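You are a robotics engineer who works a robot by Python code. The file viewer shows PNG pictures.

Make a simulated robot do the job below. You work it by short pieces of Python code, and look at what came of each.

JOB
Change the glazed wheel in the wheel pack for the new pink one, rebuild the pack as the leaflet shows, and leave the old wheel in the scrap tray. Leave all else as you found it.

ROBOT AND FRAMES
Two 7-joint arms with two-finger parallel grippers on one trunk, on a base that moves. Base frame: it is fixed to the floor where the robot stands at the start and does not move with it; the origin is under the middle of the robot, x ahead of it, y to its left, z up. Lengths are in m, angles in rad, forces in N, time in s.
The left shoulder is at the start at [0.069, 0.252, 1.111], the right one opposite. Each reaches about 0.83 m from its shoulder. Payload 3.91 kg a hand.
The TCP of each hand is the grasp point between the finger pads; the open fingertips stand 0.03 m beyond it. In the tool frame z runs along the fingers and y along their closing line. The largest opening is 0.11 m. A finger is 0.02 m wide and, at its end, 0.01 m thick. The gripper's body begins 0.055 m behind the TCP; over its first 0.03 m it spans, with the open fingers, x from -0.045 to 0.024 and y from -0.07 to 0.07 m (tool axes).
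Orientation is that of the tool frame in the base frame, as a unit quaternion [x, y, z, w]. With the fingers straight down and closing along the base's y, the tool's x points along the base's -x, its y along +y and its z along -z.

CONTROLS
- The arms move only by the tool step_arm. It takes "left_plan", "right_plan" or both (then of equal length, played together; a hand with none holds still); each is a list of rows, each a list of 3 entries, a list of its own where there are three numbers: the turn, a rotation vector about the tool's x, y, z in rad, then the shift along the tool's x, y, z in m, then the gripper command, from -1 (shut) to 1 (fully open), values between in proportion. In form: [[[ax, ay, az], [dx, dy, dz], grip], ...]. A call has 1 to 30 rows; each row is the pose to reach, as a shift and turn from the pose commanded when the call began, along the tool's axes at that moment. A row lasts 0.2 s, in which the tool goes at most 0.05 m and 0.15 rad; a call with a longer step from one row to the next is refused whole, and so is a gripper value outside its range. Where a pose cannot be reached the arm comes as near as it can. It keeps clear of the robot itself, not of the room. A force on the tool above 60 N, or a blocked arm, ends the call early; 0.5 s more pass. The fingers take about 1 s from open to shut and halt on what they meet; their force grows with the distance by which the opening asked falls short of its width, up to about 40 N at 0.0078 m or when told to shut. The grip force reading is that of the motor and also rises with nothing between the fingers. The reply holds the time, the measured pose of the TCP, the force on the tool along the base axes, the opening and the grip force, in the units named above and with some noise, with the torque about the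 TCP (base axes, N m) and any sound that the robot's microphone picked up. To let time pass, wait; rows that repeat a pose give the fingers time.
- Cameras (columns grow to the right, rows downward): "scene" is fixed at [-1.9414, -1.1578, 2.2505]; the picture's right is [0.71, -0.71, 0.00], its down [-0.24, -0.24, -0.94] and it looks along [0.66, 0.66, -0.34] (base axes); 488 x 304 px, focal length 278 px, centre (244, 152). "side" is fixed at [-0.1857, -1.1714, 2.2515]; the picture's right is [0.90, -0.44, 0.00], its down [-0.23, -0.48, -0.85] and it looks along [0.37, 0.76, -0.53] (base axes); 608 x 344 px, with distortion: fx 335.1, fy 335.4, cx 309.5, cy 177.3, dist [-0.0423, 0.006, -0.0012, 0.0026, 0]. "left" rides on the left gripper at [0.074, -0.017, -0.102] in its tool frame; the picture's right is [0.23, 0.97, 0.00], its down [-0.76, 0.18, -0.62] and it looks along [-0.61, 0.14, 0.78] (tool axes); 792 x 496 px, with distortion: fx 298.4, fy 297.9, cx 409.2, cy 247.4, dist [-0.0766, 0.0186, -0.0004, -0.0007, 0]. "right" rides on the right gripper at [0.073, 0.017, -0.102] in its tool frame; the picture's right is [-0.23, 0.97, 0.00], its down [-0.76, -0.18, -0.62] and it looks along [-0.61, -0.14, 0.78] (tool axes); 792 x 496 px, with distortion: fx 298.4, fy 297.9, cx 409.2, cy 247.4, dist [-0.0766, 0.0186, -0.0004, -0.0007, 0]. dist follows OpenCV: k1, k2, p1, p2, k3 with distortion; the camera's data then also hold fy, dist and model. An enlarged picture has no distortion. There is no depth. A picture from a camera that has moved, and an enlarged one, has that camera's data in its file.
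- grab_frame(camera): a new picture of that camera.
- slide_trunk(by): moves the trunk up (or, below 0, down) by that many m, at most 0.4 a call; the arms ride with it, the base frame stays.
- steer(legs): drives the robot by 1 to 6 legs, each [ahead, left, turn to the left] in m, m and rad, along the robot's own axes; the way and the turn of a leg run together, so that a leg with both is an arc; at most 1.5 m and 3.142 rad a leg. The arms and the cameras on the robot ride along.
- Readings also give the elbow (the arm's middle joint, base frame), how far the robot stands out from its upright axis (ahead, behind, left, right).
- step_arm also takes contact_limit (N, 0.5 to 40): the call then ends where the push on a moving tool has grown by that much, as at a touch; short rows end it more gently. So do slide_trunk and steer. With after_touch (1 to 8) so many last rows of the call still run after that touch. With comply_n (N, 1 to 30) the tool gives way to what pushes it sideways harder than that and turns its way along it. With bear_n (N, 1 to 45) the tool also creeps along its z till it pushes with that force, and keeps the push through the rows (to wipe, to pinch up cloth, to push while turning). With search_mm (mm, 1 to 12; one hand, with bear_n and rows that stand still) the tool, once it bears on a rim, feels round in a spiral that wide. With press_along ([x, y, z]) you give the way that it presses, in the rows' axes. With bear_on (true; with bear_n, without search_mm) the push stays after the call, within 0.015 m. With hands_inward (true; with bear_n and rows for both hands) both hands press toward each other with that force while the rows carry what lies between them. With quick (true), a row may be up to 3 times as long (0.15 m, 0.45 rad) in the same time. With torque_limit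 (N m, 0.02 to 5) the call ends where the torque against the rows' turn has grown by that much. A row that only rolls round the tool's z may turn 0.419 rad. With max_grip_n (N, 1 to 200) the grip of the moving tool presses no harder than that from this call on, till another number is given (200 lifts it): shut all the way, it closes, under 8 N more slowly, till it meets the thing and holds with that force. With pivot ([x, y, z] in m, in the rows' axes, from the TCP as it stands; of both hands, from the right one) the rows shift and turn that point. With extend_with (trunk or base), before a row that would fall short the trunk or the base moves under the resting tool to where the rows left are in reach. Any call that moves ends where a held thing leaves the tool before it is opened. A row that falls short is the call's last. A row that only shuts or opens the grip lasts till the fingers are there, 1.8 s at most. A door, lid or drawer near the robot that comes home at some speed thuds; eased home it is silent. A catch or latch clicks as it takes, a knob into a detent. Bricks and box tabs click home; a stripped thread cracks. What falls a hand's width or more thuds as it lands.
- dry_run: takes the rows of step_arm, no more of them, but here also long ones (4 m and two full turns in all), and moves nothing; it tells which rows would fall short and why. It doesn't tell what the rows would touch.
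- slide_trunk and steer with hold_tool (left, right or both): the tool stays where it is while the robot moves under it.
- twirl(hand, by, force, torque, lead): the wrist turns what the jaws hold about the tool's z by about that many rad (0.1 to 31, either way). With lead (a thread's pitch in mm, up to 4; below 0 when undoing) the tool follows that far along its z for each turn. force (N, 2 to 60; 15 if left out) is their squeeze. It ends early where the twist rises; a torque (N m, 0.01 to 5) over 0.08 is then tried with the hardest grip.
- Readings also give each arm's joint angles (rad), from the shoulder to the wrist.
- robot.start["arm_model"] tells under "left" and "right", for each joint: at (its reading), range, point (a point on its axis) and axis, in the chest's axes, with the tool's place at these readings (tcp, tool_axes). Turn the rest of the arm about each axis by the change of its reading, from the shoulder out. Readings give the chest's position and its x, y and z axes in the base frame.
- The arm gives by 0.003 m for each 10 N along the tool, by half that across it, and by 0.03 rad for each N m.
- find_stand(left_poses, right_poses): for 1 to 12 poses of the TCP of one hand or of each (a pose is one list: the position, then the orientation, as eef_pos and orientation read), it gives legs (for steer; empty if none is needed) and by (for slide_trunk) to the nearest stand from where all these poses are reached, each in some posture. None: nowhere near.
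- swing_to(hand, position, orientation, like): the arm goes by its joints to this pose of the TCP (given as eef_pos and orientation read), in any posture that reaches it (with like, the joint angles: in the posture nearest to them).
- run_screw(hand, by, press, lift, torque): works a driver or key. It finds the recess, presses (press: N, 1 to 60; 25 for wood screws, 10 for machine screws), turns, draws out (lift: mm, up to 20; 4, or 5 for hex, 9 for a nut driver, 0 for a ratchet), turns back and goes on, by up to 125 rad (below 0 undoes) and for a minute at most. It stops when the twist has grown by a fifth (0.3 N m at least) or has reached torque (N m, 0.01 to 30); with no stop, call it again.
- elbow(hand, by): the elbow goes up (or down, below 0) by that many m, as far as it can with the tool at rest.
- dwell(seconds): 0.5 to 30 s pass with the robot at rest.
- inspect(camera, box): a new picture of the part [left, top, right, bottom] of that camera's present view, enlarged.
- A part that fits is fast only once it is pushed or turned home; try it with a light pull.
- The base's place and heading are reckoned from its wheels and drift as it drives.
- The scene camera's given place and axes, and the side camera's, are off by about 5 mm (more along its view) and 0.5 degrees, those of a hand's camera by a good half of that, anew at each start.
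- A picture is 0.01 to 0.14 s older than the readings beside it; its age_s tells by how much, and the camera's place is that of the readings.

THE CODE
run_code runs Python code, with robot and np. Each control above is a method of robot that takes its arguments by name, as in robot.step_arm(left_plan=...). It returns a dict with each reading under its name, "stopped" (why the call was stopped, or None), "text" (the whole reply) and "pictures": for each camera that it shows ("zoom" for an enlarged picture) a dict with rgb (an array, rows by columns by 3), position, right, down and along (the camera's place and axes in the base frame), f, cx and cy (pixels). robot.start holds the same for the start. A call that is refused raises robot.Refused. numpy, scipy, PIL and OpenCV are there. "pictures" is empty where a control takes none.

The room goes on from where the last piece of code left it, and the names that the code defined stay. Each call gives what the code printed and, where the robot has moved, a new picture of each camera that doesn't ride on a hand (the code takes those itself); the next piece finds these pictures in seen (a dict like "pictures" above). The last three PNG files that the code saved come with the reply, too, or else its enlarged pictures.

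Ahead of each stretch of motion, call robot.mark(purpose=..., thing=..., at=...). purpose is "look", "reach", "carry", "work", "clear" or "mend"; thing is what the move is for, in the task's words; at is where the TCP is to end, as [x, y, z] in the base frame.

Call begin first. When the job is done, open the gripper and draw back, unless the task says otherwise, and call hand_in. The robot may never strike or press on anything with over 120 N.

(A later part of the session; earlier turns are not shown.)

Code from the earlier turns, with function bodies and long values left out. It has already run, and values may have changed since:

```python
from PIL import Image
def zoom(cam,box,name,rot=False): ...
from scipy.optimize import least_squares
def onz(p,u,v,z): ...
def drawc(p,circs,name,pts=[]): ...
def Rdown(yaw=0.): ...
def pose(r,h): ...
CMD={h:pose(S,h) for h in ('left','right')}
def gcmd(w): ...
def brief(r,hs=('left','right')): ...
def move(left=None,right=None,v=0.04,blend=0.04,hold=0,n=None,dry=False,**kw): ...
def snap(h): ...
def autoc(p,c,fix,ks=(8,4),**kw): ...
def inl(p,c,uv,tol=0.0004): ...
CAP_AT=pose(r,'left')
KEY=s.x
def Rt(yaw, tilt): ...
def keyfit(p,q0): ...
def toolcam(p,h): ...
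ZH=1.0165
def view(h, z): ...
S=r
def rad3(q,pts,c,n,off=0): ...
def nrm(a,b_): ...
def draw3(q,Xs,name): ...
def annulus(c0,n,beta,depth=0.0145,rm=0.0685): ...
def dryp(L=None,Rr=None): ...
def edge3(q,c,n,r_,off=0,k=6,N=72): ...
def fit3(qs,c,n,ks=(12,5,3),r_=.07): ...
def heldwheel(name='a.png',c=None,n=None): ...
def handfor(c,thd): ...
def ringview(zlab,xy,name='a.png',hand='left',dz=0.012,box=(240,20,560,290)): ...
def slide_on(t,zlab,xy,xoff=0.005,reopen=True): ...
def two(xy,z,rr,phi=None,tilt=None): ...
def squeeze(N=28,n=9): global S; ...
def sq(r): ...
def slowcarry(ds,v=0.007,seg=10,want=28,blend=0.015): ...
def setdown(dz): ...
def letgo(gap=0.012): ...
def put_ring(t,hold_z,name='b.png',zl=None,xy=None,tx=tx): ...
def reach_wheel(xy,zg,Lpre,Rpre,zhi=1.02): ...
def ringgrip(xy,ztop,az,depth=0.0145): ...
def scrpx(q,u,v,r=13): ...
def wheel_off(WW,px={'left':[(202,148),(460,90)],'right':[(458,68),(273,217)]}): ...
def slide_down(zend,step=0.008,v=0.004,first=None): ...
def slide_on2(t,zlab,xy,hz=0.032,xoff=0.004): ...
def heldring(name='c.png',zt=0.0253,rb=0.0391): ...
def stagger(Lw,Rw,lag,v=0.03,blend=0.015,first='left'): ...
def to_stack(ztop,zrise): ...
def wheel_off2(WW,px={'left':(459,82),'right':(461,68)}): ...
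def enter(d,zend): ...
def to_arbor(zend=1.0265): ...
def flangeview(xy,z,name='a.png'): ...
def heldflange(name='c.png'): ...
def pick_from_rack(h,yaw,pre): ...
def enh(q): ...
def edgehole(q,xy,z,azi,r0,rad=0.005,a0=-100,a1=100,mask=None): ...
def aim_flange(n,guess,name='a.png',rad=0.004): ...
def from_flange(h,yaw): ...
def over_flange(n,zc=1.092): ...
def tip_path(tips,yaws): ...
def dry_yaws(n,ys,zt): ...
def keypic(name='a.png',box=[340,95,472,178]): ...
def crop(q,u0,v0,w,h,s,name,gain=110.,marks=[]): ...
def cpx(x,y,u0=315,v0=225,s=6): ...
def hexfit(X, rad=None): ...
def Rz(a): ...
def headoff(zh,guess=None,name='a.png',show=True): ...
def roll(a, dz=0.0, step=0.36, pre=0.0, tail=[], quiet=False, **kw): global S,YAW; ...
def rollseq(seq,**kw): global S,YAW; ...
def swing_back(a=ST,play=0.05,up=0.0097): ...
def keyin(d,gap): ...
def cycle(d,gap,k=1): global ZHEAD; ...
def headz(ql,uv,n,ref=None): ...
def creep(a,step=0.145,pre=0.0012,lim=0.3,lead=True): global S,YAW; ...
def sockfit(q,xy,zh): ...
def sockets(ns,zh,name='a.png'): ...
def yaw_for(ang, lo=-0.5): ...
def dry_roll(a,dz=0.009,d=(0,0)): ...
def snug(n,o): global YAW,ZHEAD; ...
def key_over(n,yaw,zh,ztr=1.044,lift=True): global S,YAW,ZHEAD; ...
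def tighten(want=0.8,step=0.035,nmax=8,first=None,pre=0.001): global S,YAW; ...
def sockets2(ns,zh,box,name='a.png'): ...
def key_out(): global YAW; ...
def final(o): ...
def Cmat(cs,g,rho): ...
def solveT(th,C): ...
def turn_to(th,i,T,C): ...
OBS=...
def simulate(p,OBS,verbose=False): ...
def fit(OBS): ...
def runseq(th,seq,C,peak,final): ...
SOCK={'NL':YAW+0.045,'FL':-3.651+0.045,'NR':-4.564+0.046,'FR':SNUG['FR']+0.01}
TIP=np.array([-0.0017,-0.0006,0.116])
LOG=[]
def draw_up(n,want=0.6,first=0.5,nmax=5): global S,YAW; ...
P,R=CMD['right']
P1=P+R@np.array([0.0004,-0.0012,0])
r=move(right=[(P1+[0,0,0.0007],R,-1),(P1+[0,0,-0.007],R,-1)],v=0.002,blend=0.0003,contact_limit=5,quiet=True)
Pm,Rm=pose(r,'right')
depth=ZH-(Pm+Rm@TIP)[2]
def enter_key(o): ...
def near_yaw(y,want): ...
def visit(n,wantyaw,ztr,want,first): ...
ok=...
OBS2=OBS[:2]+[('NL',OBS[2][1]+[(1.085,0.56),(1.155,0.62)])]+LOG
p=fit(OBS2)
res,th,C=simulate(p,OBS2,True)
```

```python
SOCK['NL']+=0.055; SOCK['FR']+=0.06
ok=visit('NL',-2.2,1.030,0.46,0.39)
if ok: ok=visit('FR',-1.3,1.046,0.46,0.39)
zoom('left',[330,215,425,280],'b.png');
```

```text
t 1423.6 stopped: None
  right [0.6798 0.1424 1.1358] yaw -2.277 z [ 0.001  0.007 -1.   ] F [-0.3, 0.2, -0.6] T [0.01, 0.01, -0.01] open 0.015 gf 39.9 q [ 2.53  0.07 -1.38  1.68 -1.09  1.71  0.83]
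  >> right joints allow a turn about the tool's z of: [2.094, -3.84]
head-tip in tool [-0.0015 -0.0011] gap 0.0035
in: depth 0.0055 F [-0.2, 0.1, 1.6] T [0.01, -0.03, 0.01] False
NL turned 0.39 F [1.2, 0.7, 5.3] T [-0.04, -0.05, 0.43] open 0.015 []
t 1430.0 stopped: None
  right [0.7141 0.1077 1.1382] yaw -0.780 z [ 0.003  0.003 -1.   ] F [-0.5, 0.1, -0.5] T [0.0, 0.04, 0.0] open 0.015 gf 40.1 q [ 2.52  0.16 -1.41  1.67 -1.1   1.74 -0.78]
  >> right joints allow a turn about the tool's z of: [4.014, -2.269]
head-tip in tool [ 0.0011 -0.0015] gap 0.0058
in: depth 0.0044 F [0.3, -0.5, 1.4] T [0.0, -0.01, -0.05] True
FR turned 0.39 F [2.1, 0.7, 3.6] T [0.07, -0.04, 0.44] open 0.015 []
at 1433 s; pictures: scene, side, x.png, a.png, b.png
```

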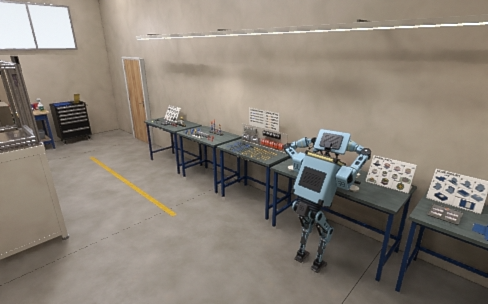

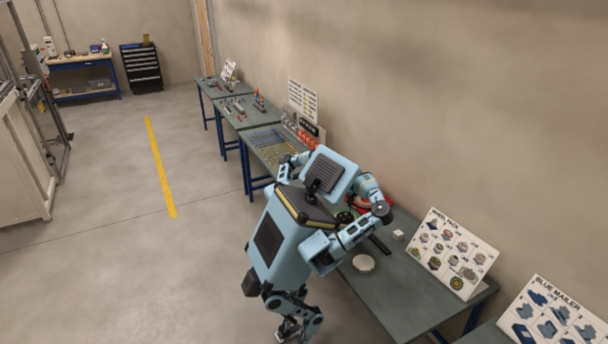

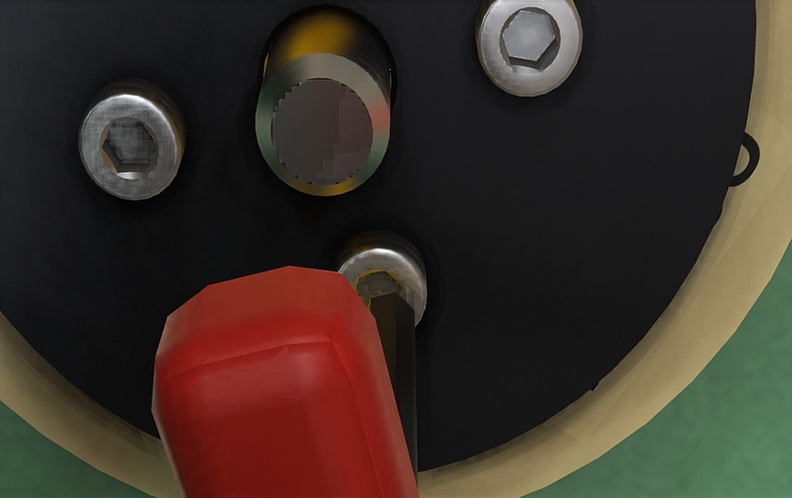

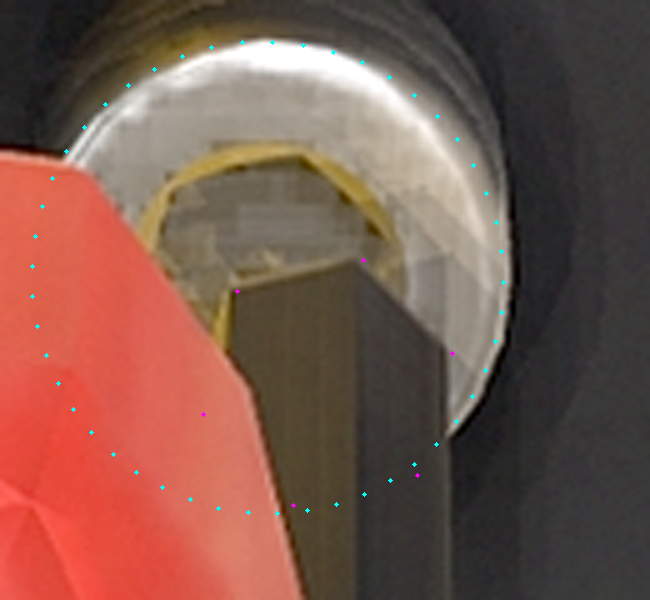

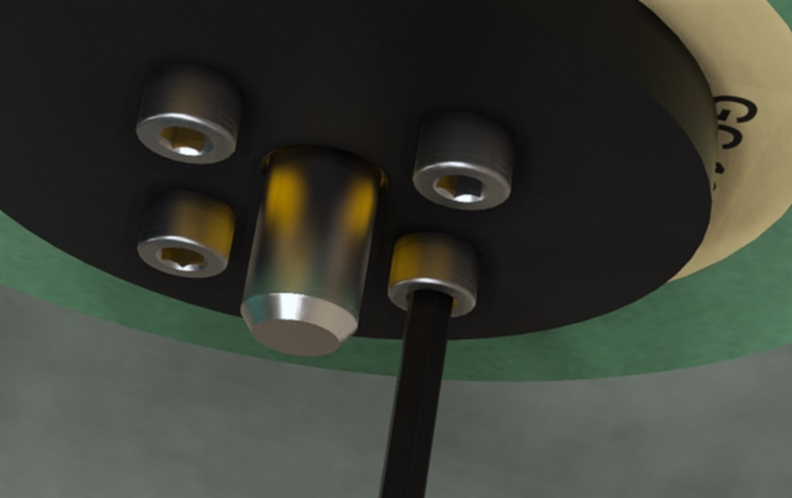

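```python
TIP=np.array([-0.0016,-0.0008,0.116])
key_out()
P,R=CMD['right']; R1=Rdown(-1.549); H=np.array([0.9783,-0.0384])
Rw=[(P+[0.004,-0.002,0.016],R,-1),(np.array([0.86,0.03,1.15]),R1,-1),(np.r_[H,0.965]-R1@TIP,R1,-1),(np.r_[H,0.9145]-R1@TIP,R1,-1)]
CAPXY=np.array([0.811,0.536]); RC=Rdown(-0.35); g=gcmd(0.06)
Lw=[(np.array([0.78,0.47,1.05]),Rdown(-0.7),g),(np.r_[CAPXY,0.975],RC,g)]
robot.mark(purpose='carry',thing='hex key',at=[H[0],H[1],0.981])
if 'every row' in move(Lw,Rw,dry=True):
    r=move(Lw,Rw,v=0.035,blend=0.02,hold=1)
    snap('right'); z=zoom('right',[335,95,467,179],'a.png'); q,PR=view('right',z); drawc(q,[np.r_[H,0.9085,0.0045]],'a.png',[PR[0]+PR[1]@TIP]); print(PR[0]+PR[1]@TIP)
    snap('left'); zc=zoom('left',[290,40,530,260],'b.png')
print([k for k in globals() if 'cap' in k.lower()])
```

```text
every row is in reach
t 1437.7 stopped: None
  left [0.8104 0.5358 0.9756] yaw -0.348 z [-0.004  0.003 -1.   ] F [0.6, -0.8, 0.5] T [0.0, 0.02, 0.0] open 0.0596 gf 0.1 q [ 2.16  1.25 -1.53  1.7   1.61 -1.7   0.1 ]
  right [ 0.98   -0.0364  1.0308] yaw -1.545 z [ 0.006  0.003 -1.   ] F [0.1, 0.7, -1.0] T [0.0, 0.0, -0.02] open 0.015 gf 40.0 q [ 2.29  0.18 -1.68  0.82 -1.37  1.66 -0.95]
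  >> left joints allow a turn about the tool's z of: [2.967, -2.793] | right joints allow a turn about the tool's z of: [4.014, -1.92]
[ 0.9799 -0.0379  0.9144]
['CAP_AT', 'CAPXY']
at 1438 s; pictures: scene, side, a.png, b.png
```

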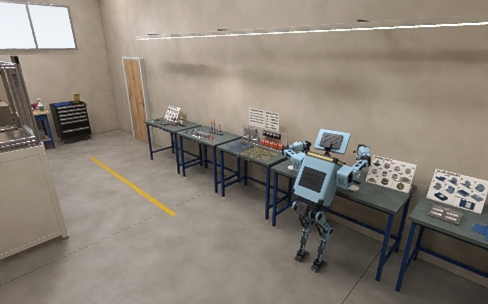

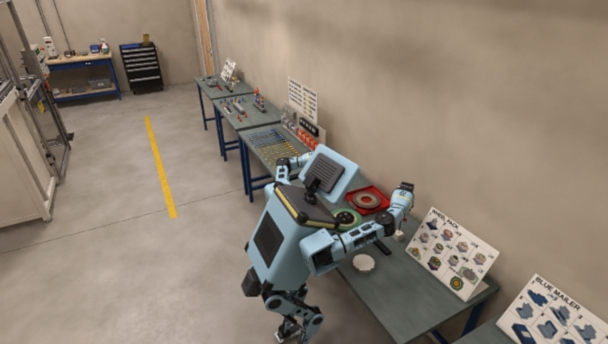

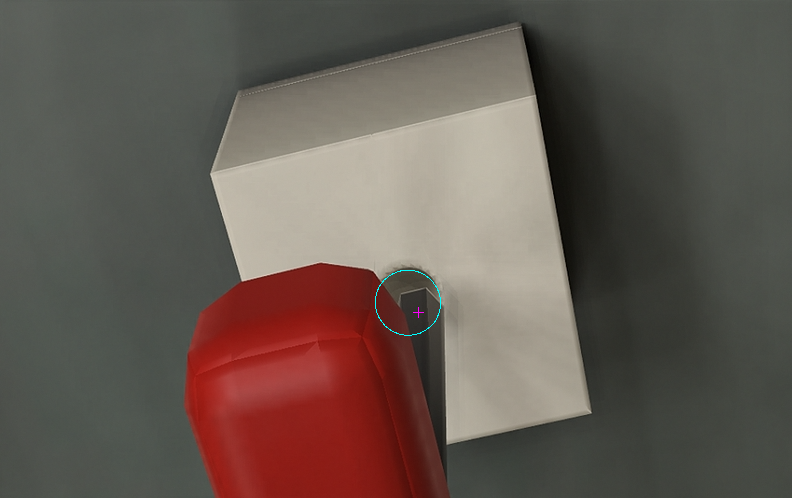

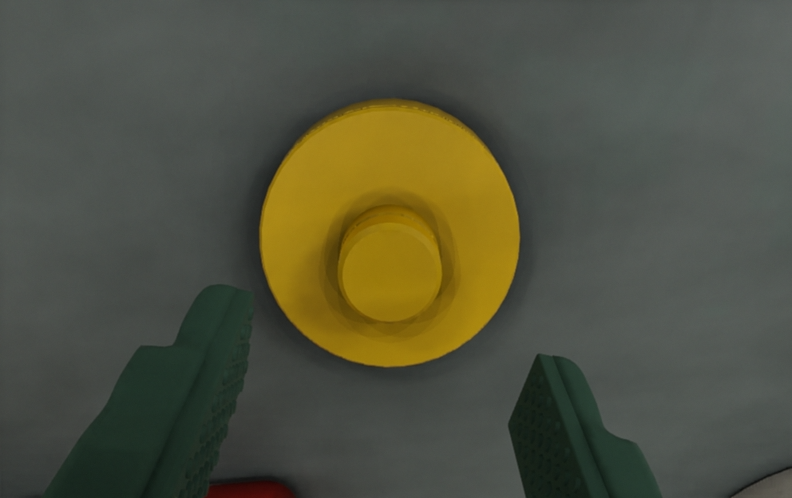

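```python
Hn=onz(q,410,299,0.9085); tipw=PR[0]+PR[1]@TIP; dd=Hn[:2]-tipw[:2]; print(Hn,dd,CAP_AT)
P,R=CMD['right']; z0=pose(S,'right')[0][2]
r=move(right=[(P+[*dd,-0.002],R,-1),(P+[*dd,0.9795-z0],R,-1)],v=0.005,blend=0.001,contact_limit=5)
snap('left'); zc=zoom('left',[290,40,530,260],'b.png'); qc,PRc=view('left',zc)
c0=onz(qc,390,238,0.876); cd,e,uv=autoc(qc,np.r_[c0[:2],0.876,0.041],{2:0.876},ks=(10,5,3)); print('disc',cd,e,len(inl(qc,cd,uv)))
k0=onz(qc,390,271,0.895); ck,e,uv=autoc(qc,np.r_[k0[:2],0.895,0.0148],{2:0.895},ks=(4,3)); print('knob',ck,e,len(inl(qc,ck,uv))); drawc(qc,[cd,ck],'b.png')
```

```text
[ 0.9787 -0.038   0.9085] [-0.0012 -0.    ] (array([0.8107, 0.534 , 0.9073]), array([[-0.9395,  0.3426,  0.    ],
       [ 0.3426,  0.9395,  0.    ],
       [ 0.    ,  0.    , -1.    ]]))
t 1440.5 stopped: None
  right [ 0.9787 -0.0378  0.9795] yaw -1.545 z [ 0.004 -0.004 -1.   ] F [0.0, -3.4, 3.1] T [-0.26, 0.03, 0.01] open 0.015 gf 40.0 q [ 2.22  0.2  -1.7   0.88 -1.4   1.59 -0.92]
  >> right joints allow a turn about the tool's z of: [4.014, -2.094]
disc [0.8105 0.5355 0.876  0.0398] 7e-05 69
knob [0.8093 0.5358 0.895  0.0149] 0.00017 46
at 1441 s; pictures: scene, side, b.png
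```

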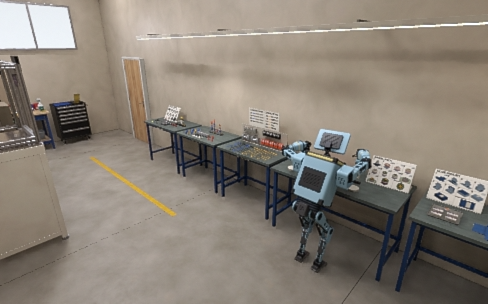

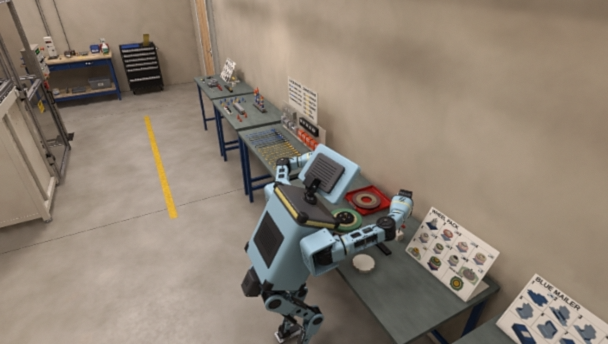

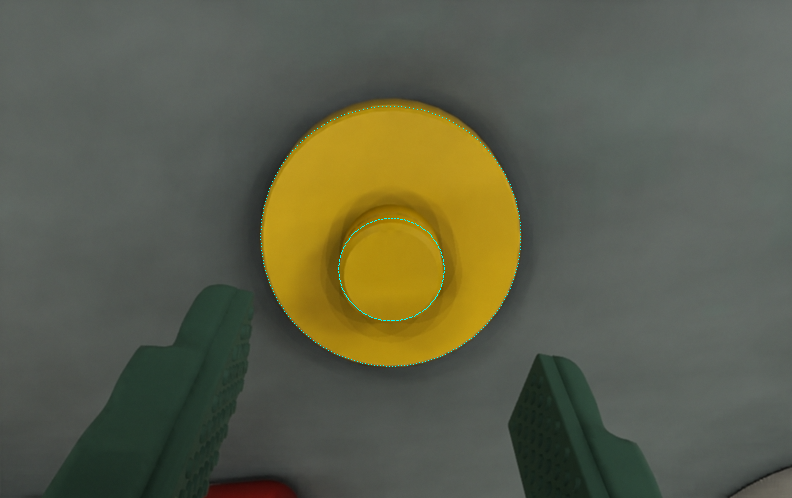

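```python
P,R=CMD['right']; Pl,Rl=CMD['left']
robot.mark(purpose='clear',thing='hex key',at=(P+[0,0,0.07]).tolist())
r=move(right=[(P+[0,-0.0004,0.0005],R,gcmd(0.04))],n=1,hold=1,quiet=True)
tgt=np.array([0.8103,0.5356,0.9085]); Pl1=Pl+(tgt-PRc[0])
robot.mark(purpose='reach',thing='cap',at=tgt.tolist())
r=move([(Pl1+[0,0,0.03],Rl,gcmd(0.052)),(Pl1,Rl,gcmd(0.048))],[(P+[0,0,0.07],R,gcmd(0.05))],v=0.016,blend=0.005,hold=1)
snap('right'); z=zoom('right',[330,70,500,240],'a.png'); q,PR=view('right',z); print('key',keyfit(q,KEY),KEY[:4])
snap('left'); zc=zoom('left',[290,70,530,280],'b.png'); qc,PRc=view('left',zc)
cd,e,uv=autoc(qc,np.r_[cd[:2],0.876,0.0398],{3:0.0398},ks=(10,5,3)); tc=PRc[1].T@(cd[:3]-PRc[0]); print('disc',cd,e,len(inl(qc,cd,uv)),tc); drawc(qc,[cd],'b.png')
```

```text
t 1443.9 stopped: None
  left [0.8108 0.5362 0.9087] yaw -0.348 z [-0.002  0.002 -1.   ] F [-0.1, -0.1, 0.1] T [-0.01, 0.01, -0.04] open 0.048 gf 0.1 q [ 2.02  1.26 -1.56  1.71  1.55 -1.54  0.1 ]
  right [ 0.9788 -0.036   1.0499] yaw -1.548 z [ 0.004  0.004 -1.   ] F [0.3, 0.3, -0.3] T [0.01, -0.01, 0.03] open 0.05 gf 0.0 q [ 2.31  0.17 -1.66  0.8  -1.37  1.7  -0.96]
  >> left joints allow a turn about the tool's z of: [2.967, -2.793] | right joints allow a turn about the tool's z of: [4.014, -1.92]
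key (array([ 0.9794, -0.0369,  0.0264]), np.float64(0.49326585207293383)) [ 0.978  -0.0404  0.9749  0.0216]
disc [0.8096 0.5363 0.8758 0.0398] 5e-05 51 [ 0.0012 -0.0009  0.0321]
at 1444 s; pictures: scene, side, a.png, b.png
```

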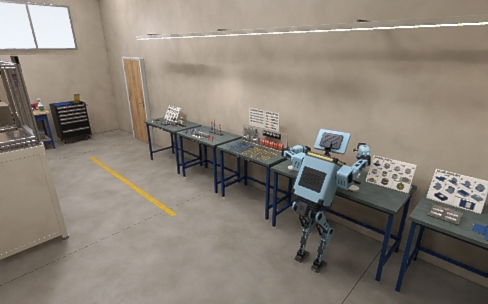

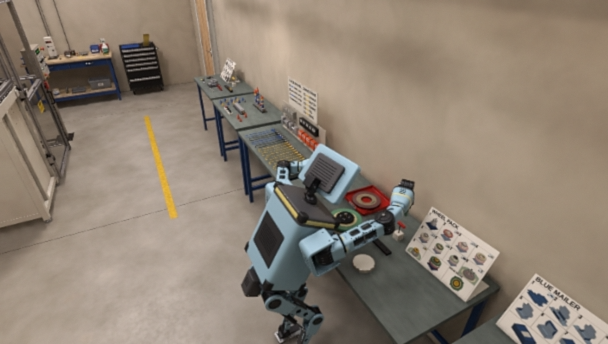

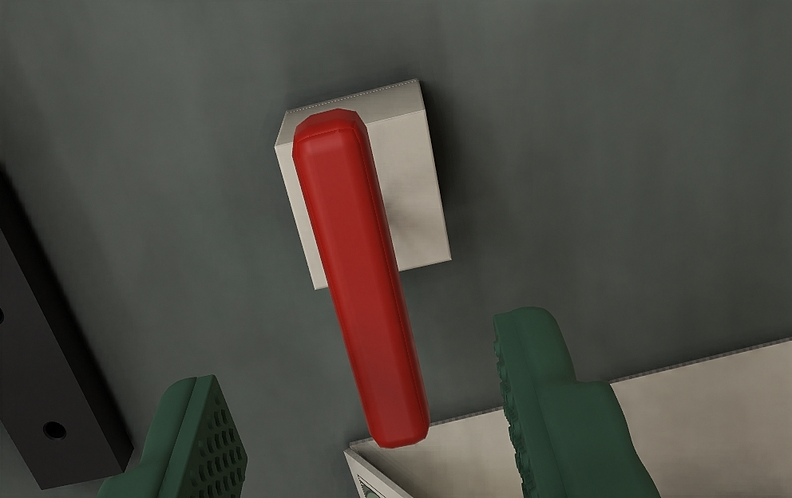

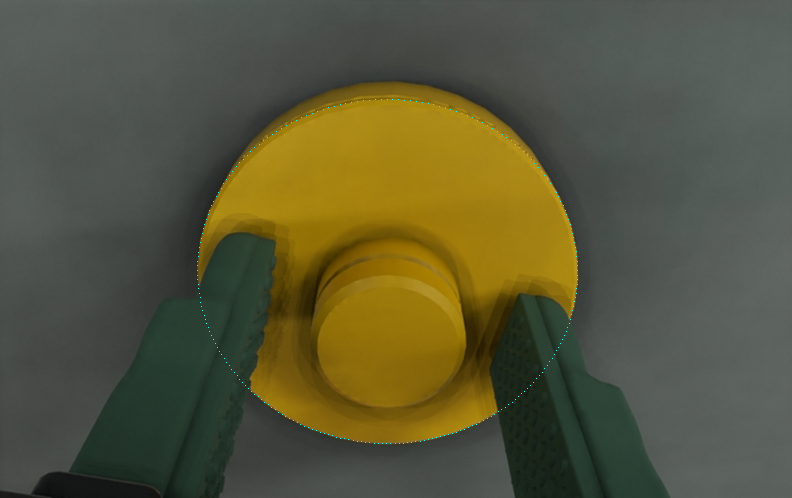

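```python
P,R=CMD['left']; P1=P+R@np.array([tc[0]*0.8,tc[1]+0.0007,0.0003])
r=move([(P1,R,-1)],n=1,hold=3,max_grip_n=30)
robot.mark(purpose='carry',thing='cap',at=[0.695,0.125,1.0585])
def heldcap(name='c.png'):
    z=zoom('left',[290,70,530,280],name); qt=toolcam(z,'left')
    c,e,uv=autoc(qt,np.array([0.0002,-0.0007,0.0318,0.0398]),{3:0.0398},ks=(8,4,3)); print('cap in tool',c,e,len(inl(qt,c,uv))); drawc(qt,[c],name); return c
hc=heldcap()
RC2=Rdown(-0.8); T=np.r_[np.array([0.6942,0.1252])-(RC2@hc[:3])[:2],1.0845]
Lw=[(P1+[0,0,0.06],R,-1),(np.array([0.76,0.36,1.09]),Rdown(-0.55),-1),(np.r_[T[:2]+[0.002,0.012],1.102],RC2,-1),(T,RC2,-1)]
Pr,Rr=CMD['right']; Rw=[(np.array([0.88,-0.08,1.085]),Rdown(-1.1),1),(np.array([0.67,-0.11,1.085]),Rdown(0.3),1)]
if 0.026<r['left_opening']<0.032 and 'every row' in move(Lw,Rw,dry=True):
    r=move(Lw,Rw,v=0.032,blend=0.015,hold=1)
    hc=heldcap(); t,cl,q,PR=ringview(0.997,(0.694,0.125),dz=0.012)
    cf,e,uv=autoc(q,np.array([cl[0],cl[1],1.0085,.055]),{2:1.0085,3:.055},ks=(5,3)); print('flange',cf,e,len(inl(q,cf,uv)),PR[1].T@(cf[:3]-PR[0]))
    p=snap('right'); Image.fromarray(p['rgb']).save('r.png')
```

```text
t 1445.5 stopped: None
  left [0.8098 0.5367 0.907 ] yaw -0.350 z [ 0.004 -0.003 -1.   ] F [0.6, 0.5, -0.4] T [0.01, -0.03, -0.02] open 0.0287 gf 27.6 q [ 2.02  1.26 -1.56  1.72  1.55 -1.53  0.1 ]
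  >> left joints allow a turn about the tool's z of: [2.967, -2.793]
cap in tool [-0.0004 -0.0007  0.032   0.0398] 4e-05 55
every row is in reach
t 1450.2 stopped: None
  left [0.6947 0.1275 1.0858] yaw -0.801 z [ 0.002 -0.005 -1.   ] F [0.5, 0.6, -0.6] T [0.01, 0.02, 0.01] open 0.0287 gf 27.3 q [ 2.41  0.38 -1.4   1.98  1.98 -1.7   0.85]
  right [ 0.6702 -0.1098  1.0841] yaw 0.305 z [ 0.005 -0.003 -1.   ] F [-0.5, -0.8, -0.2] T [-0.01, 0.01, -0.03] open 0.1102 gf 0.0 q [ 2.41  0.87 -1.35  2.26 -1.1   1.78 -1.97]
  >> left joints allow a turn about the tool's z of: [3.84, -2.443] | right joints allow a turn about the tool's z of: [5.061, -1.047]
cap in tool [-0.0004 -0.0007  0.032   0.0398] 7e-05 50
label [0.6929 0.1253 0.9964] 5e-05 51 in tool [-0.0002 -0.0025  0.0889]
flange [0.6934 0.1249 1.0085 0.055 ] 8e-05 43 [-0.0009 -0.0024  0.0768]
at 1450 s; pictures: scene, side, c.png, a.png, r.png
```

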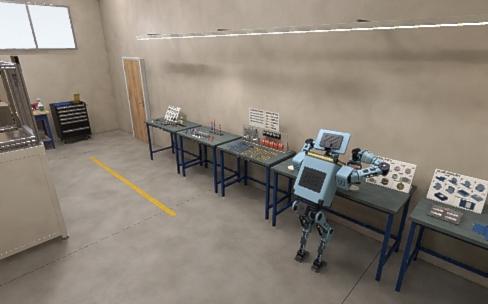

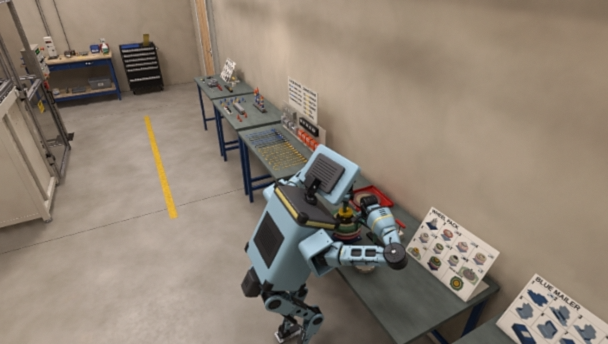

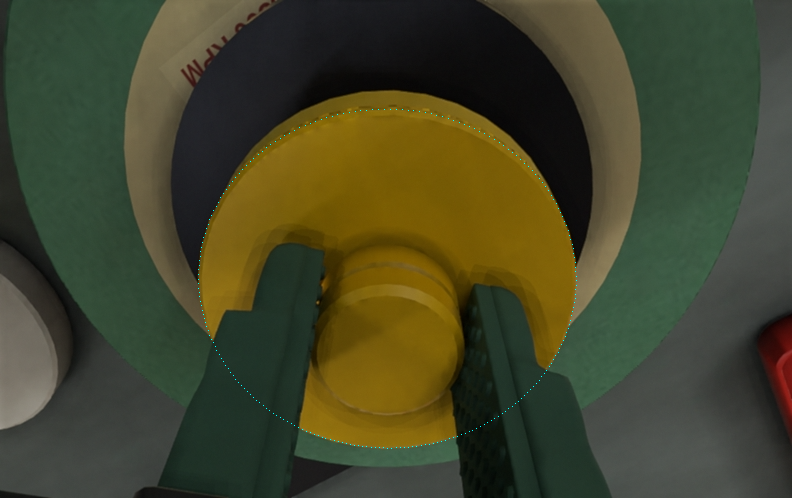

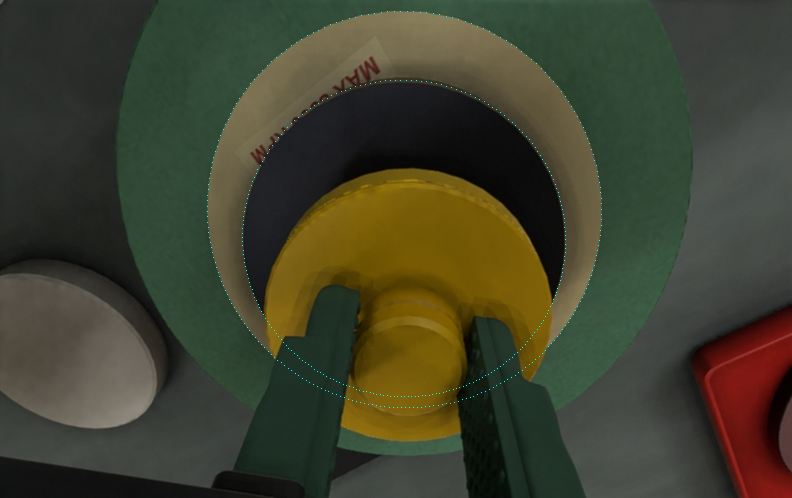

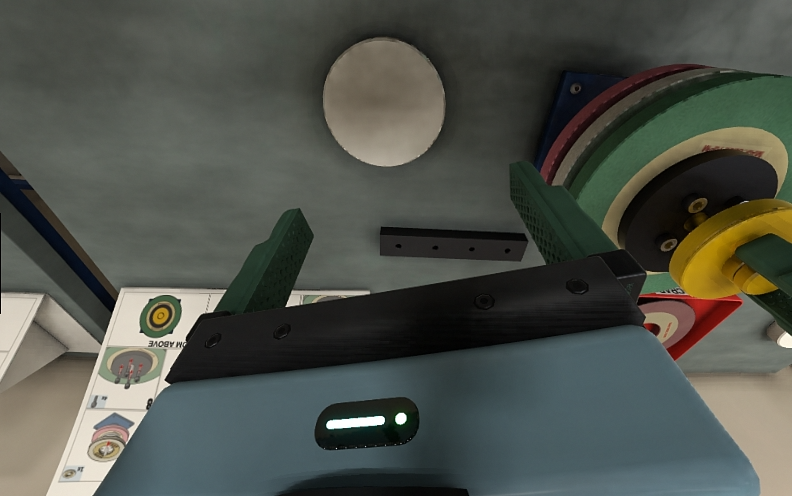

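```python
P,R=CMD['left']; d=R@np.array([-0.0002,-0.0016,0]); z0=pose(S,'left')[0][2]
r=move([(P+d+[0,0,-0.002],R,-1),(P+d+[0,0,1.057-z0],R,-1)],v=0.003,blend=0.001,contact_limit=6)
hc=heldcap(); t,cl,q,PR=ringview(0.997,(0.6934,0.125),dz=0.012)
cf,e,uv=autoc(q,np.array([cl[0],cl[1],1.0085,.055]),{3:.055},ks=(5,3)); print('flange',cf,e,len(inl(q,cf,uv)),PR[1].T@(cf[:3]-PR[0]))
snap('right'); zoom('right',[610,130,792,310],'r.png');
```

```text
t 1453.2 stopped: stopped in row 12 (left hand): the force on the tool changed by as much as was asked; the commanded pose now lies on the row's line, as far along as the tool got
  left [0.6937 0.1256 1.0593] yaw -0.801 z [ 0.002 -0.005 -1.   ] F [-0.3, 0.8, 0.2] T [0.01, 0.02, 0.02] open 0.0287 gf 27.4 q [ 2.36  0.38 -1.43  2.02  1.92 -1.67  0.87]
  >> left joints allow a turn about the tool's z of: [3.84, -2.443] | stopped in row 12 (left hand): the force on the tool changed by as much as was asked; the commanded pose now lies on the row's line, as far along as the tool got
cap in tool [-0.0004 -0.0006  0.0318  0.0398] 6e-05 53
label [0.6931 0.1247 0.9972] 7e-05 61 in tool [-0.0002 -0.0008  0.0614]
flange [0.6936 0.1244 1.0089 0.055 ] 4e-05 55 [-0.0009 -0.0007  0.0497]
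at 1453 s; pictures: scene, side, c.png, a.png, r.png
```

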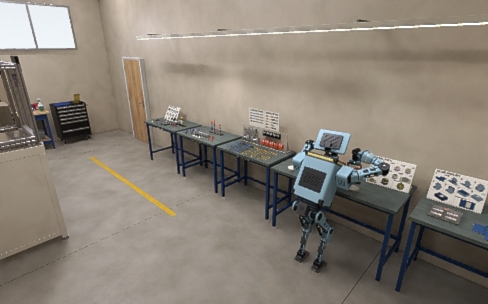

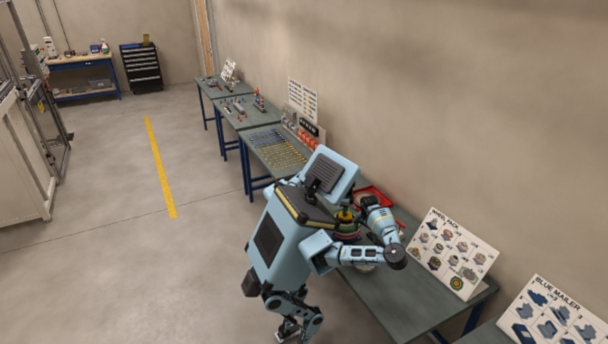

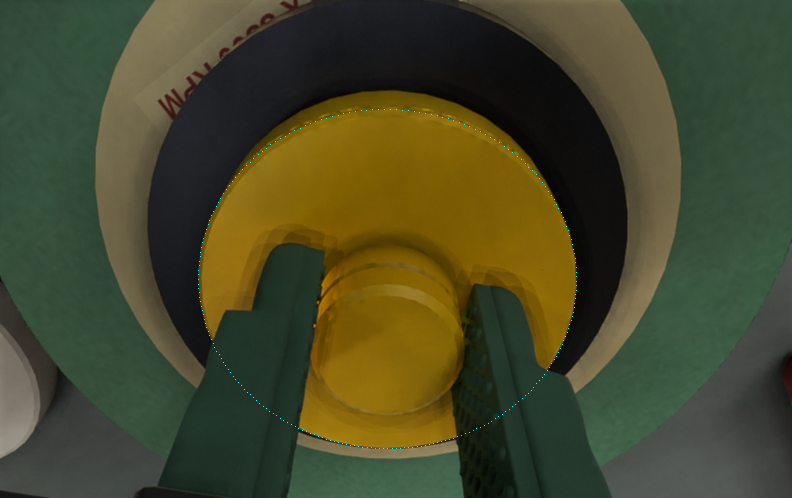

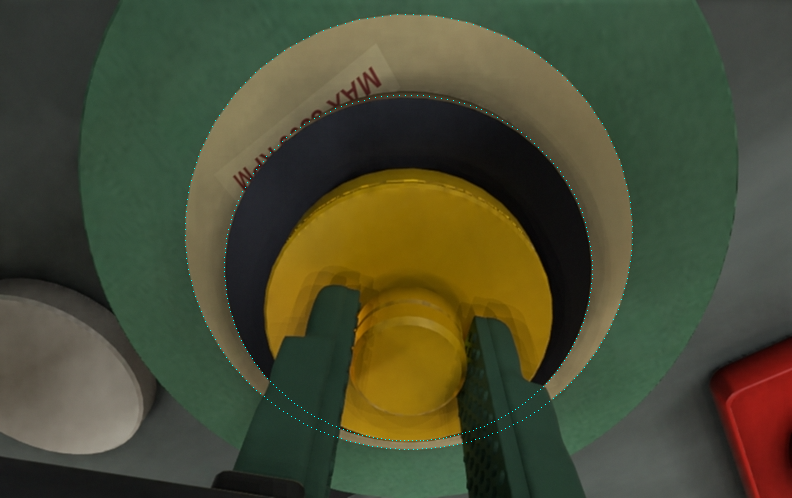

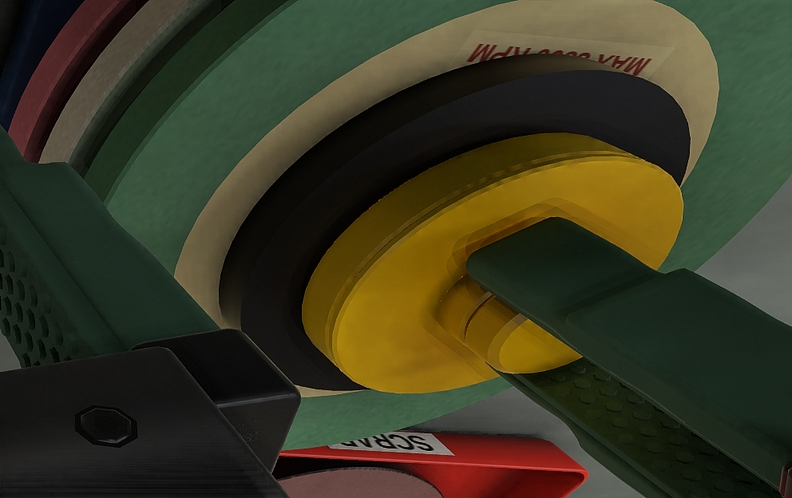

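```python
robot.mark(purpose='work',thing='cap',at=[0.6937,0.1256,1.057])
P,R=CMD['left']
r=move([(P+[0,0,-0.0075],R,-1)],v=0.0015,hold=2)
hc=heldcap(); t,cl,q,PR=ringview(0.997,(0.6934,0.125),dz=0.012)
cf,e,uv=autoc(q,np.array([cl[0],cl[1],1.0085,.055]),{3:.055},ks=(5,3)); tf=PR[1].T@(cf[:3]-PR[0]); print('flange',cf,e,len(inl(q,cf,uv)),tf,'disc over flange %.4f'%(tf[2]-hc[2]),'over label %.4f'%(t[2]-hc[2]))
```

```text
t 1455.0 stopped: None
  left [0.6935 0.1263 1.0575] yaw -0.801 z [ 0.005 -0.004 -1.   ] F [0.6, 2.1, 10.9] T [0.12, 0.02, 0.04] open 0.0287 gf 27.0 q [ 2.36  0.39 -1.43  2.03  1.92 -1.67  0.87]
  >> left joints allow a turn about the tool's z of: [3.84, -2.443] | heard: snap
cap in tool [-0.0004 -0.0007  0.032   0.0398] 4e-05 53
label [0.6934 0.1256 0.9972] 5e-05 61 in tool [-0.0004 -0.001   0.0602]
flange [0.6938 0.1252 1.0088 0.055 ] 5e-05 59 [-0.0011 -0.0009  0.0486] disc over flange 0.0166 over label 0.0282
at 1455 s; pictures: scene, side, c.png, a.png
```

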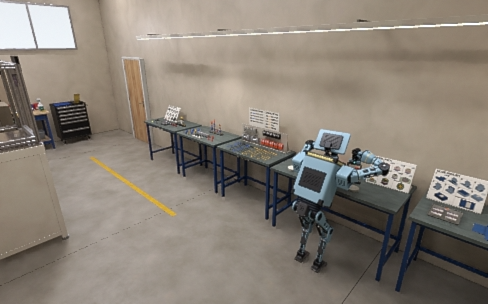

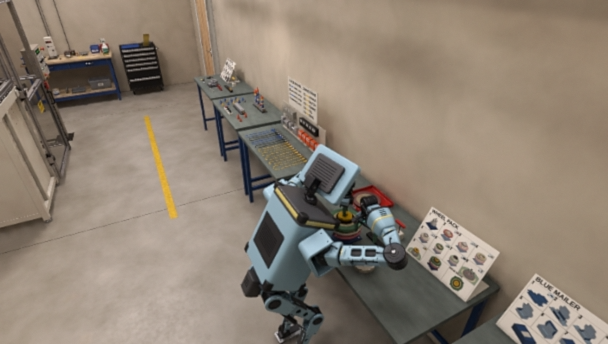

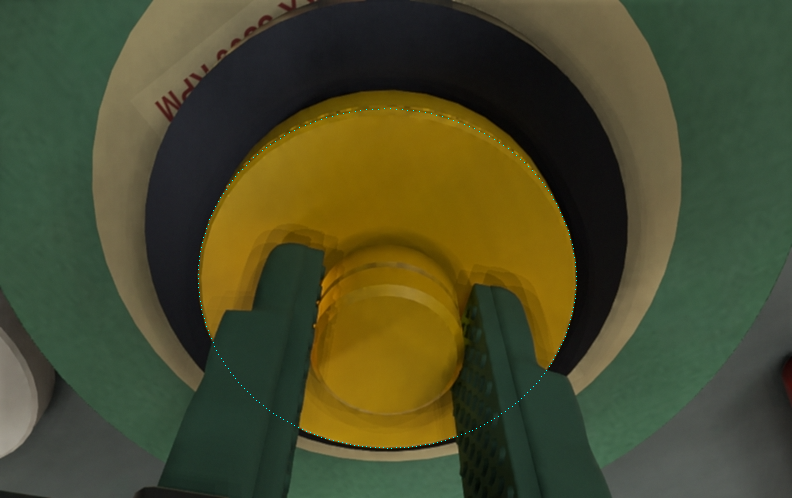

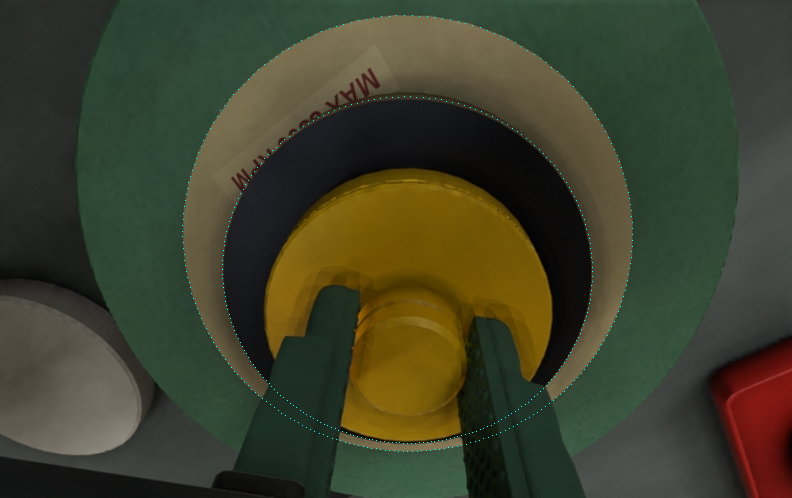

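```python
P,R=CMD['left']; print(P)
r=move([(P+[0,0,0.0045],R,-1)],v=0.002,hold=2)
for i in range(3):
    Fz=r['left_force'][2]
    if Fz<-2.7 or 'pop' in r['text']: break
    P,R=CMD['left']; r=move([(P+[0,0,float(np.clip((Fz+3.6)/3300,0.0004,0.0016))],R,-1)],n=1,hold=2)
hc=heldcap(); t,cl,q,PR=ringview(0.997,(0.6934,0.125),dz=0.012); print('disc over label %.4f'%(t[2]-hc[2]))
```

```text
[0.6934 0.1247 1.0518]
t 1456.3 stopped: None
  left [0.6936 0.1262 1.0576] yaw -0.801 z [ 0.003 -0.003 -1.   ] F [0.0, 2.6, 3.0] T [0.04, -0.05, 0.02] open 0.0287 gf 26.8 q [ 2.36  0.38 -1.43  2.02  1.92 -1.67  0.87]
  >> left joints allow a turn about the tool's z of: [3.84, -2.443]
t 1457.0 stopped: None
  left [0.6936 0.1262 1.0576] yaw -0.801 z [ 0.003 -0.003 -1.   ] F [-0.8, 3.9, -0.5] T [0.01, -0.09, 0.01] open 0.0287 gf 26.8 q [ 2.36  0.38 -1.43  2.02  1.92 -1.67  0.87]
  >> left joints allow a turn about the tool's z of: [3.84, -2.443]
t 1457.7 stopped: None
  left [0.6936 0.1262 1.0576] yaw -0.801 z [ 0.003 -0.003 -1.   ] F [0.1, 3.3, -1.8] T [0.05, -0.09, 0.02] open 0.0287 gf 27.0 q [ 2.36  0.38 -1.43  2.02  1.92 -1.67  0.88]
  >> left joints allow a turn about the tool's z of: [3.84, -2.443]
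t 1458.5 stopped: None
  left [0.6936 0.1262 1.0576] yaw -0.799 z [ 0.003  0.001 -1.   ] F [0.2, 4.5, -6.2] T [-0.02, 0.05, -0.01] open 0.0287 gf 27.6 q [ 2.36  0.38 -1.43  2.02  1.92 -1.67  0.88]
  >> left joints allow a turn about the tool's z of: [3.84, -2.443]
cap in tool [-0.0004 -0.0007  0.0319  0.0398] 5e-05 54
label [0.693  0.1257 0.9973] 6e-05 61 in tool [-0.0005 -0.001   0.0603]
disc over label 0.0284
at 1459 s; pictures: scene, side, c.png, a.png
```

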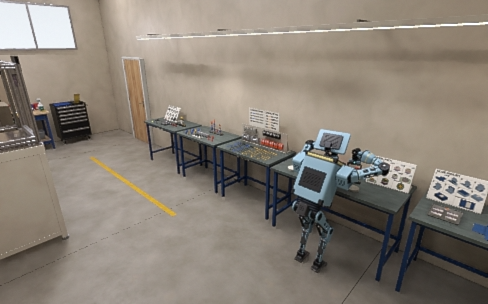

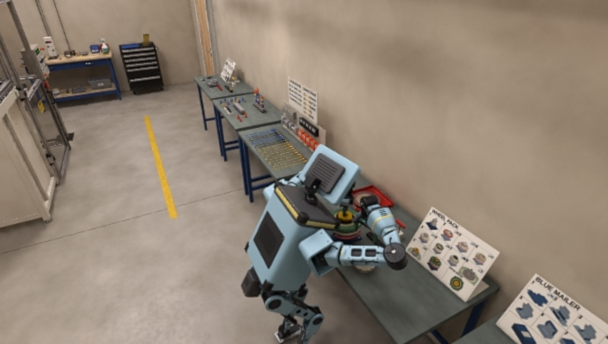

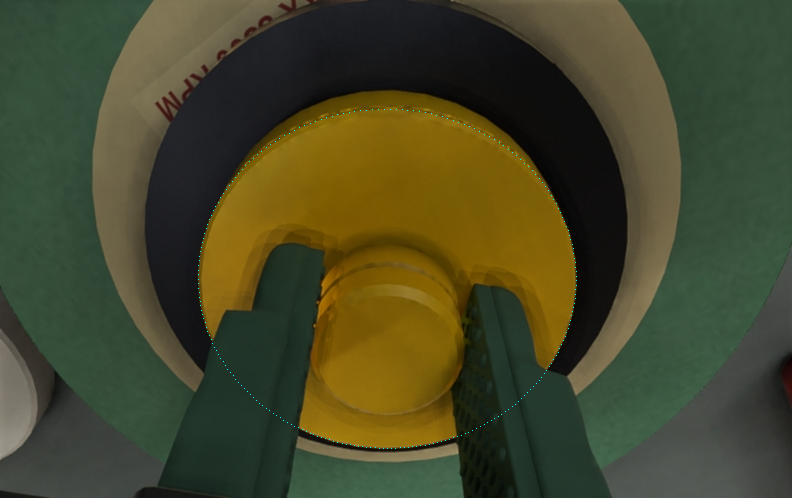

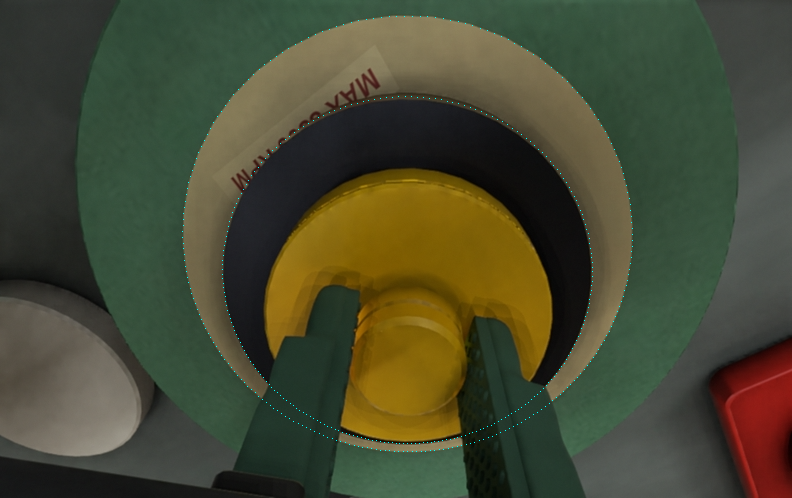

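```python
P,R=CMD['left']; P1=P+[0,0.001,-0.002]
robot.mark(purpose='clear',thing='cap',at=[0.68,0.32,1.12])
r=move([(P1,R,-1)],n=1,quiet=True)
r=move([(P1,R,gcmd(0.055))],n=1,hold=1,quiet=True)
Lw=[(P1+[0,0.003,0.05],R,gcmd(0.08)),(np.array([0.68,0.32,1.12]),Rt(-1.45,0.35),1)]
if 'every row' in move(Lw,dry=True): r=move(Lw,v=0.035,blend=0.02,hold=2); brief(r,('right',))
p=snap('left'); Image.fromarray(p['rgb']).save('l.png')
snap('right'); zoom('right',[520,50,792,310],'r.png'); zoom('side',[290,170,430,290],'s.png');
```

```text
every row is in reach
t 1462.6 stopped: None
  left [0.68   0.3191 1.118 ] yaw -1.451 z [ 0.048 -0.34  -0.939] F [0.8, -0.5, 0.6] T [-0.01, 0.01, -0.01] open 0.1081 gf 0.0 q [ 2.17  1.13 -1.    2.22  2.11 -1.7  -0.21]
  >> left joints allow a turn about the tool's z of: [2.967, -3.316]
t 1462.6 stopped: None
  right [ 0.6704 -0.1101  1.0838] yaw 0.305 z [ 0.002 -0.002 -1.   ] F [0.8, 0.1, -0.1] T [0.0, 0.02, 0.04] open 0.1102 gf 0.1 q [ 2.41  0.87 -1.35  2.26 -1.1   1.78 -1.97]
  >> left joints allow a turn about the tool's z of: [2.967, -3.316]
at 1463 s; pictures: scene, side, l.png, r.png, s.png
```

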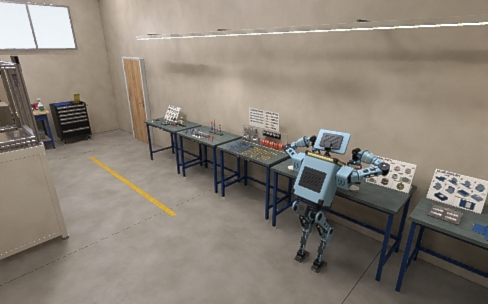

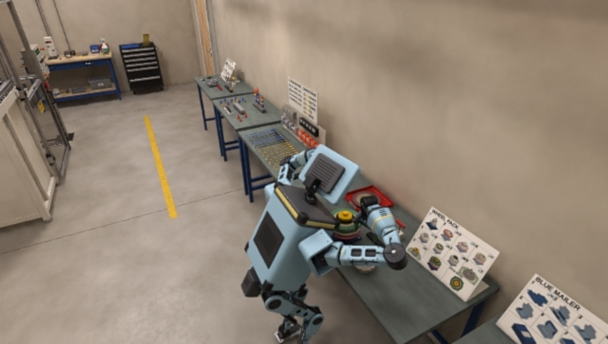

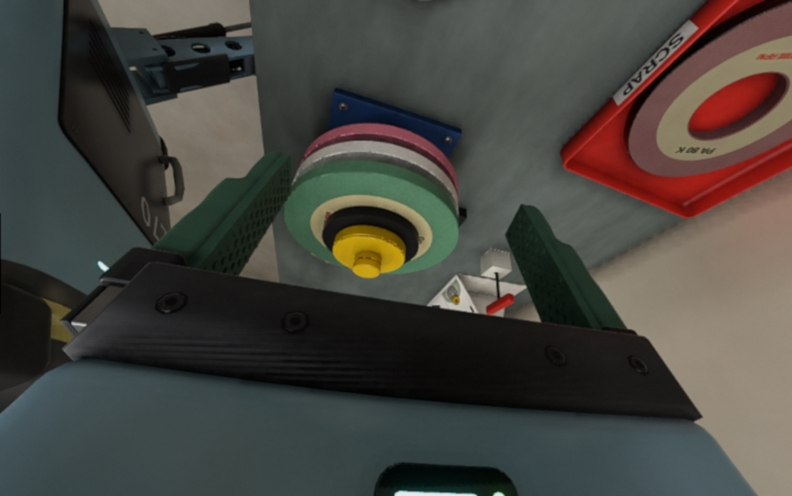

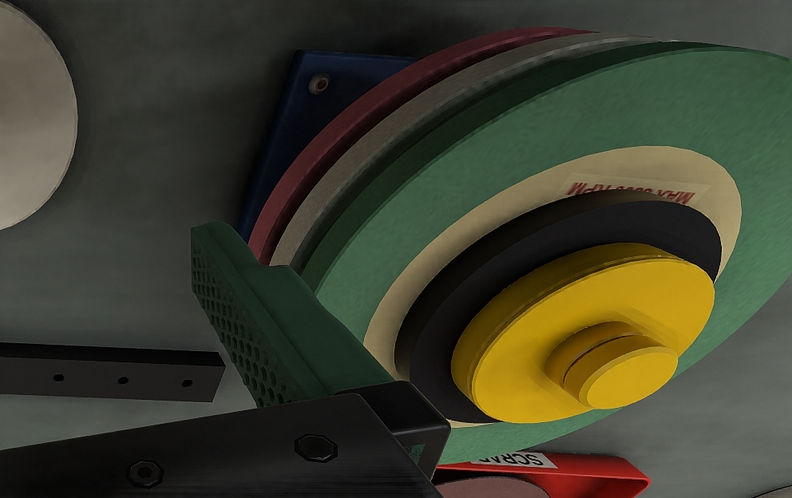

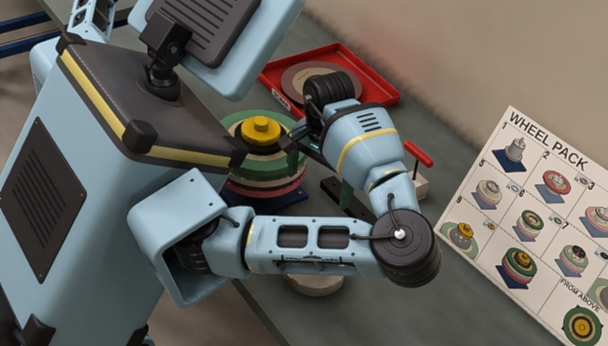

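```python
snap('left'); z=zoom('left',[265,85,485,295],'a.png'); q,PR=view('left',z)
cl,e,uv=autoc(q,np.array([.6935,.1255,.997,.07]),{3:.07},ks=(10,5,3)); print('green label',cl,e)
cc,e,uv=autoc(q,np.array([cl[0],cl[1],cl[2]+0.0283,.0398]),{0:cl[0],1:cl[1],3:.0398},ks=(4,3)); print('cap disc',cc,e,'over label %.4f'%(cc[2]-cl[2]))
drawc(q,[cl,cc],'a.png'); zoom('left',[550,0,792,225],'b.png'); zoom('side',[270,150,400,260],'c.png');
```

```text
green label [0.6922 0.1272 0.9965 0.07  ] 0.00012
cap disc [0.6922 0.1272 1.0245 0.0398] 0.00048 over label 0.0280
at 1463 s; pictures: a.png, b.png, c.png
```

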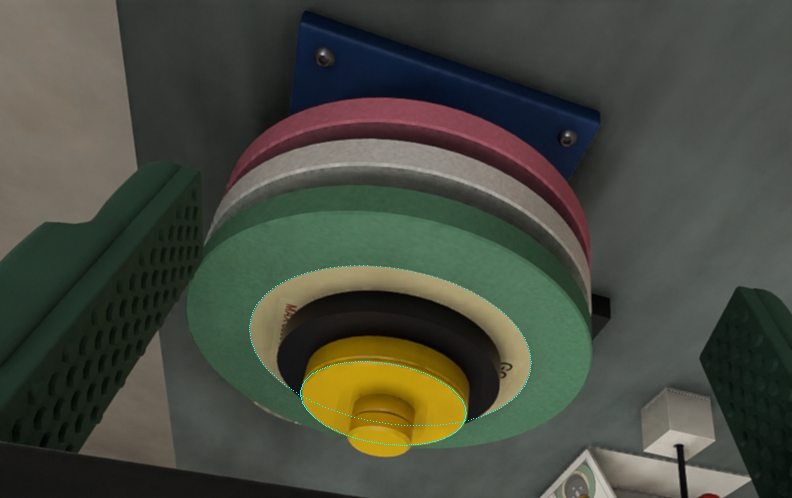

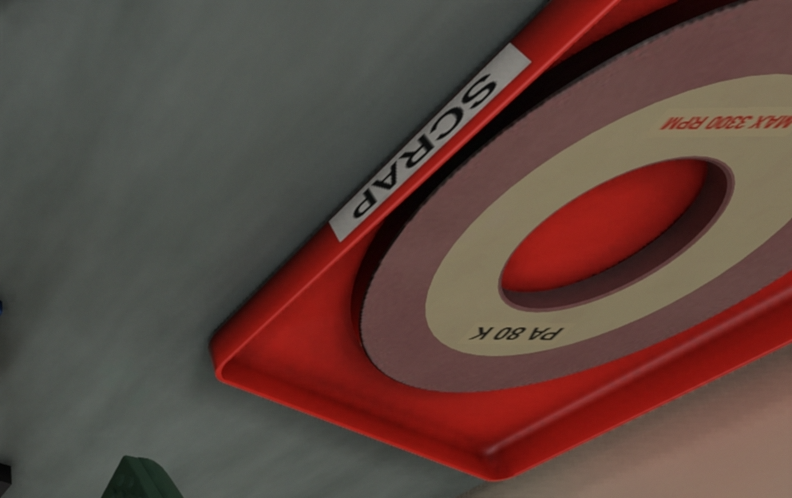

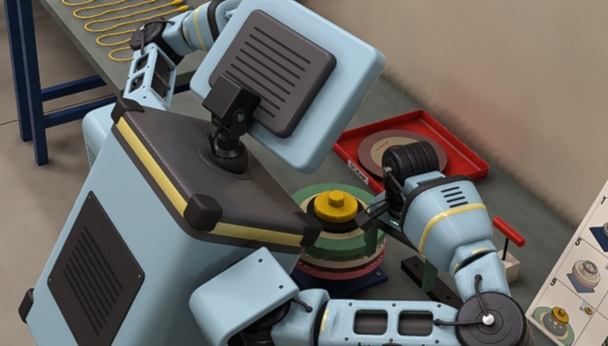

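Request:
hand_in()

```text
Handed in.
```

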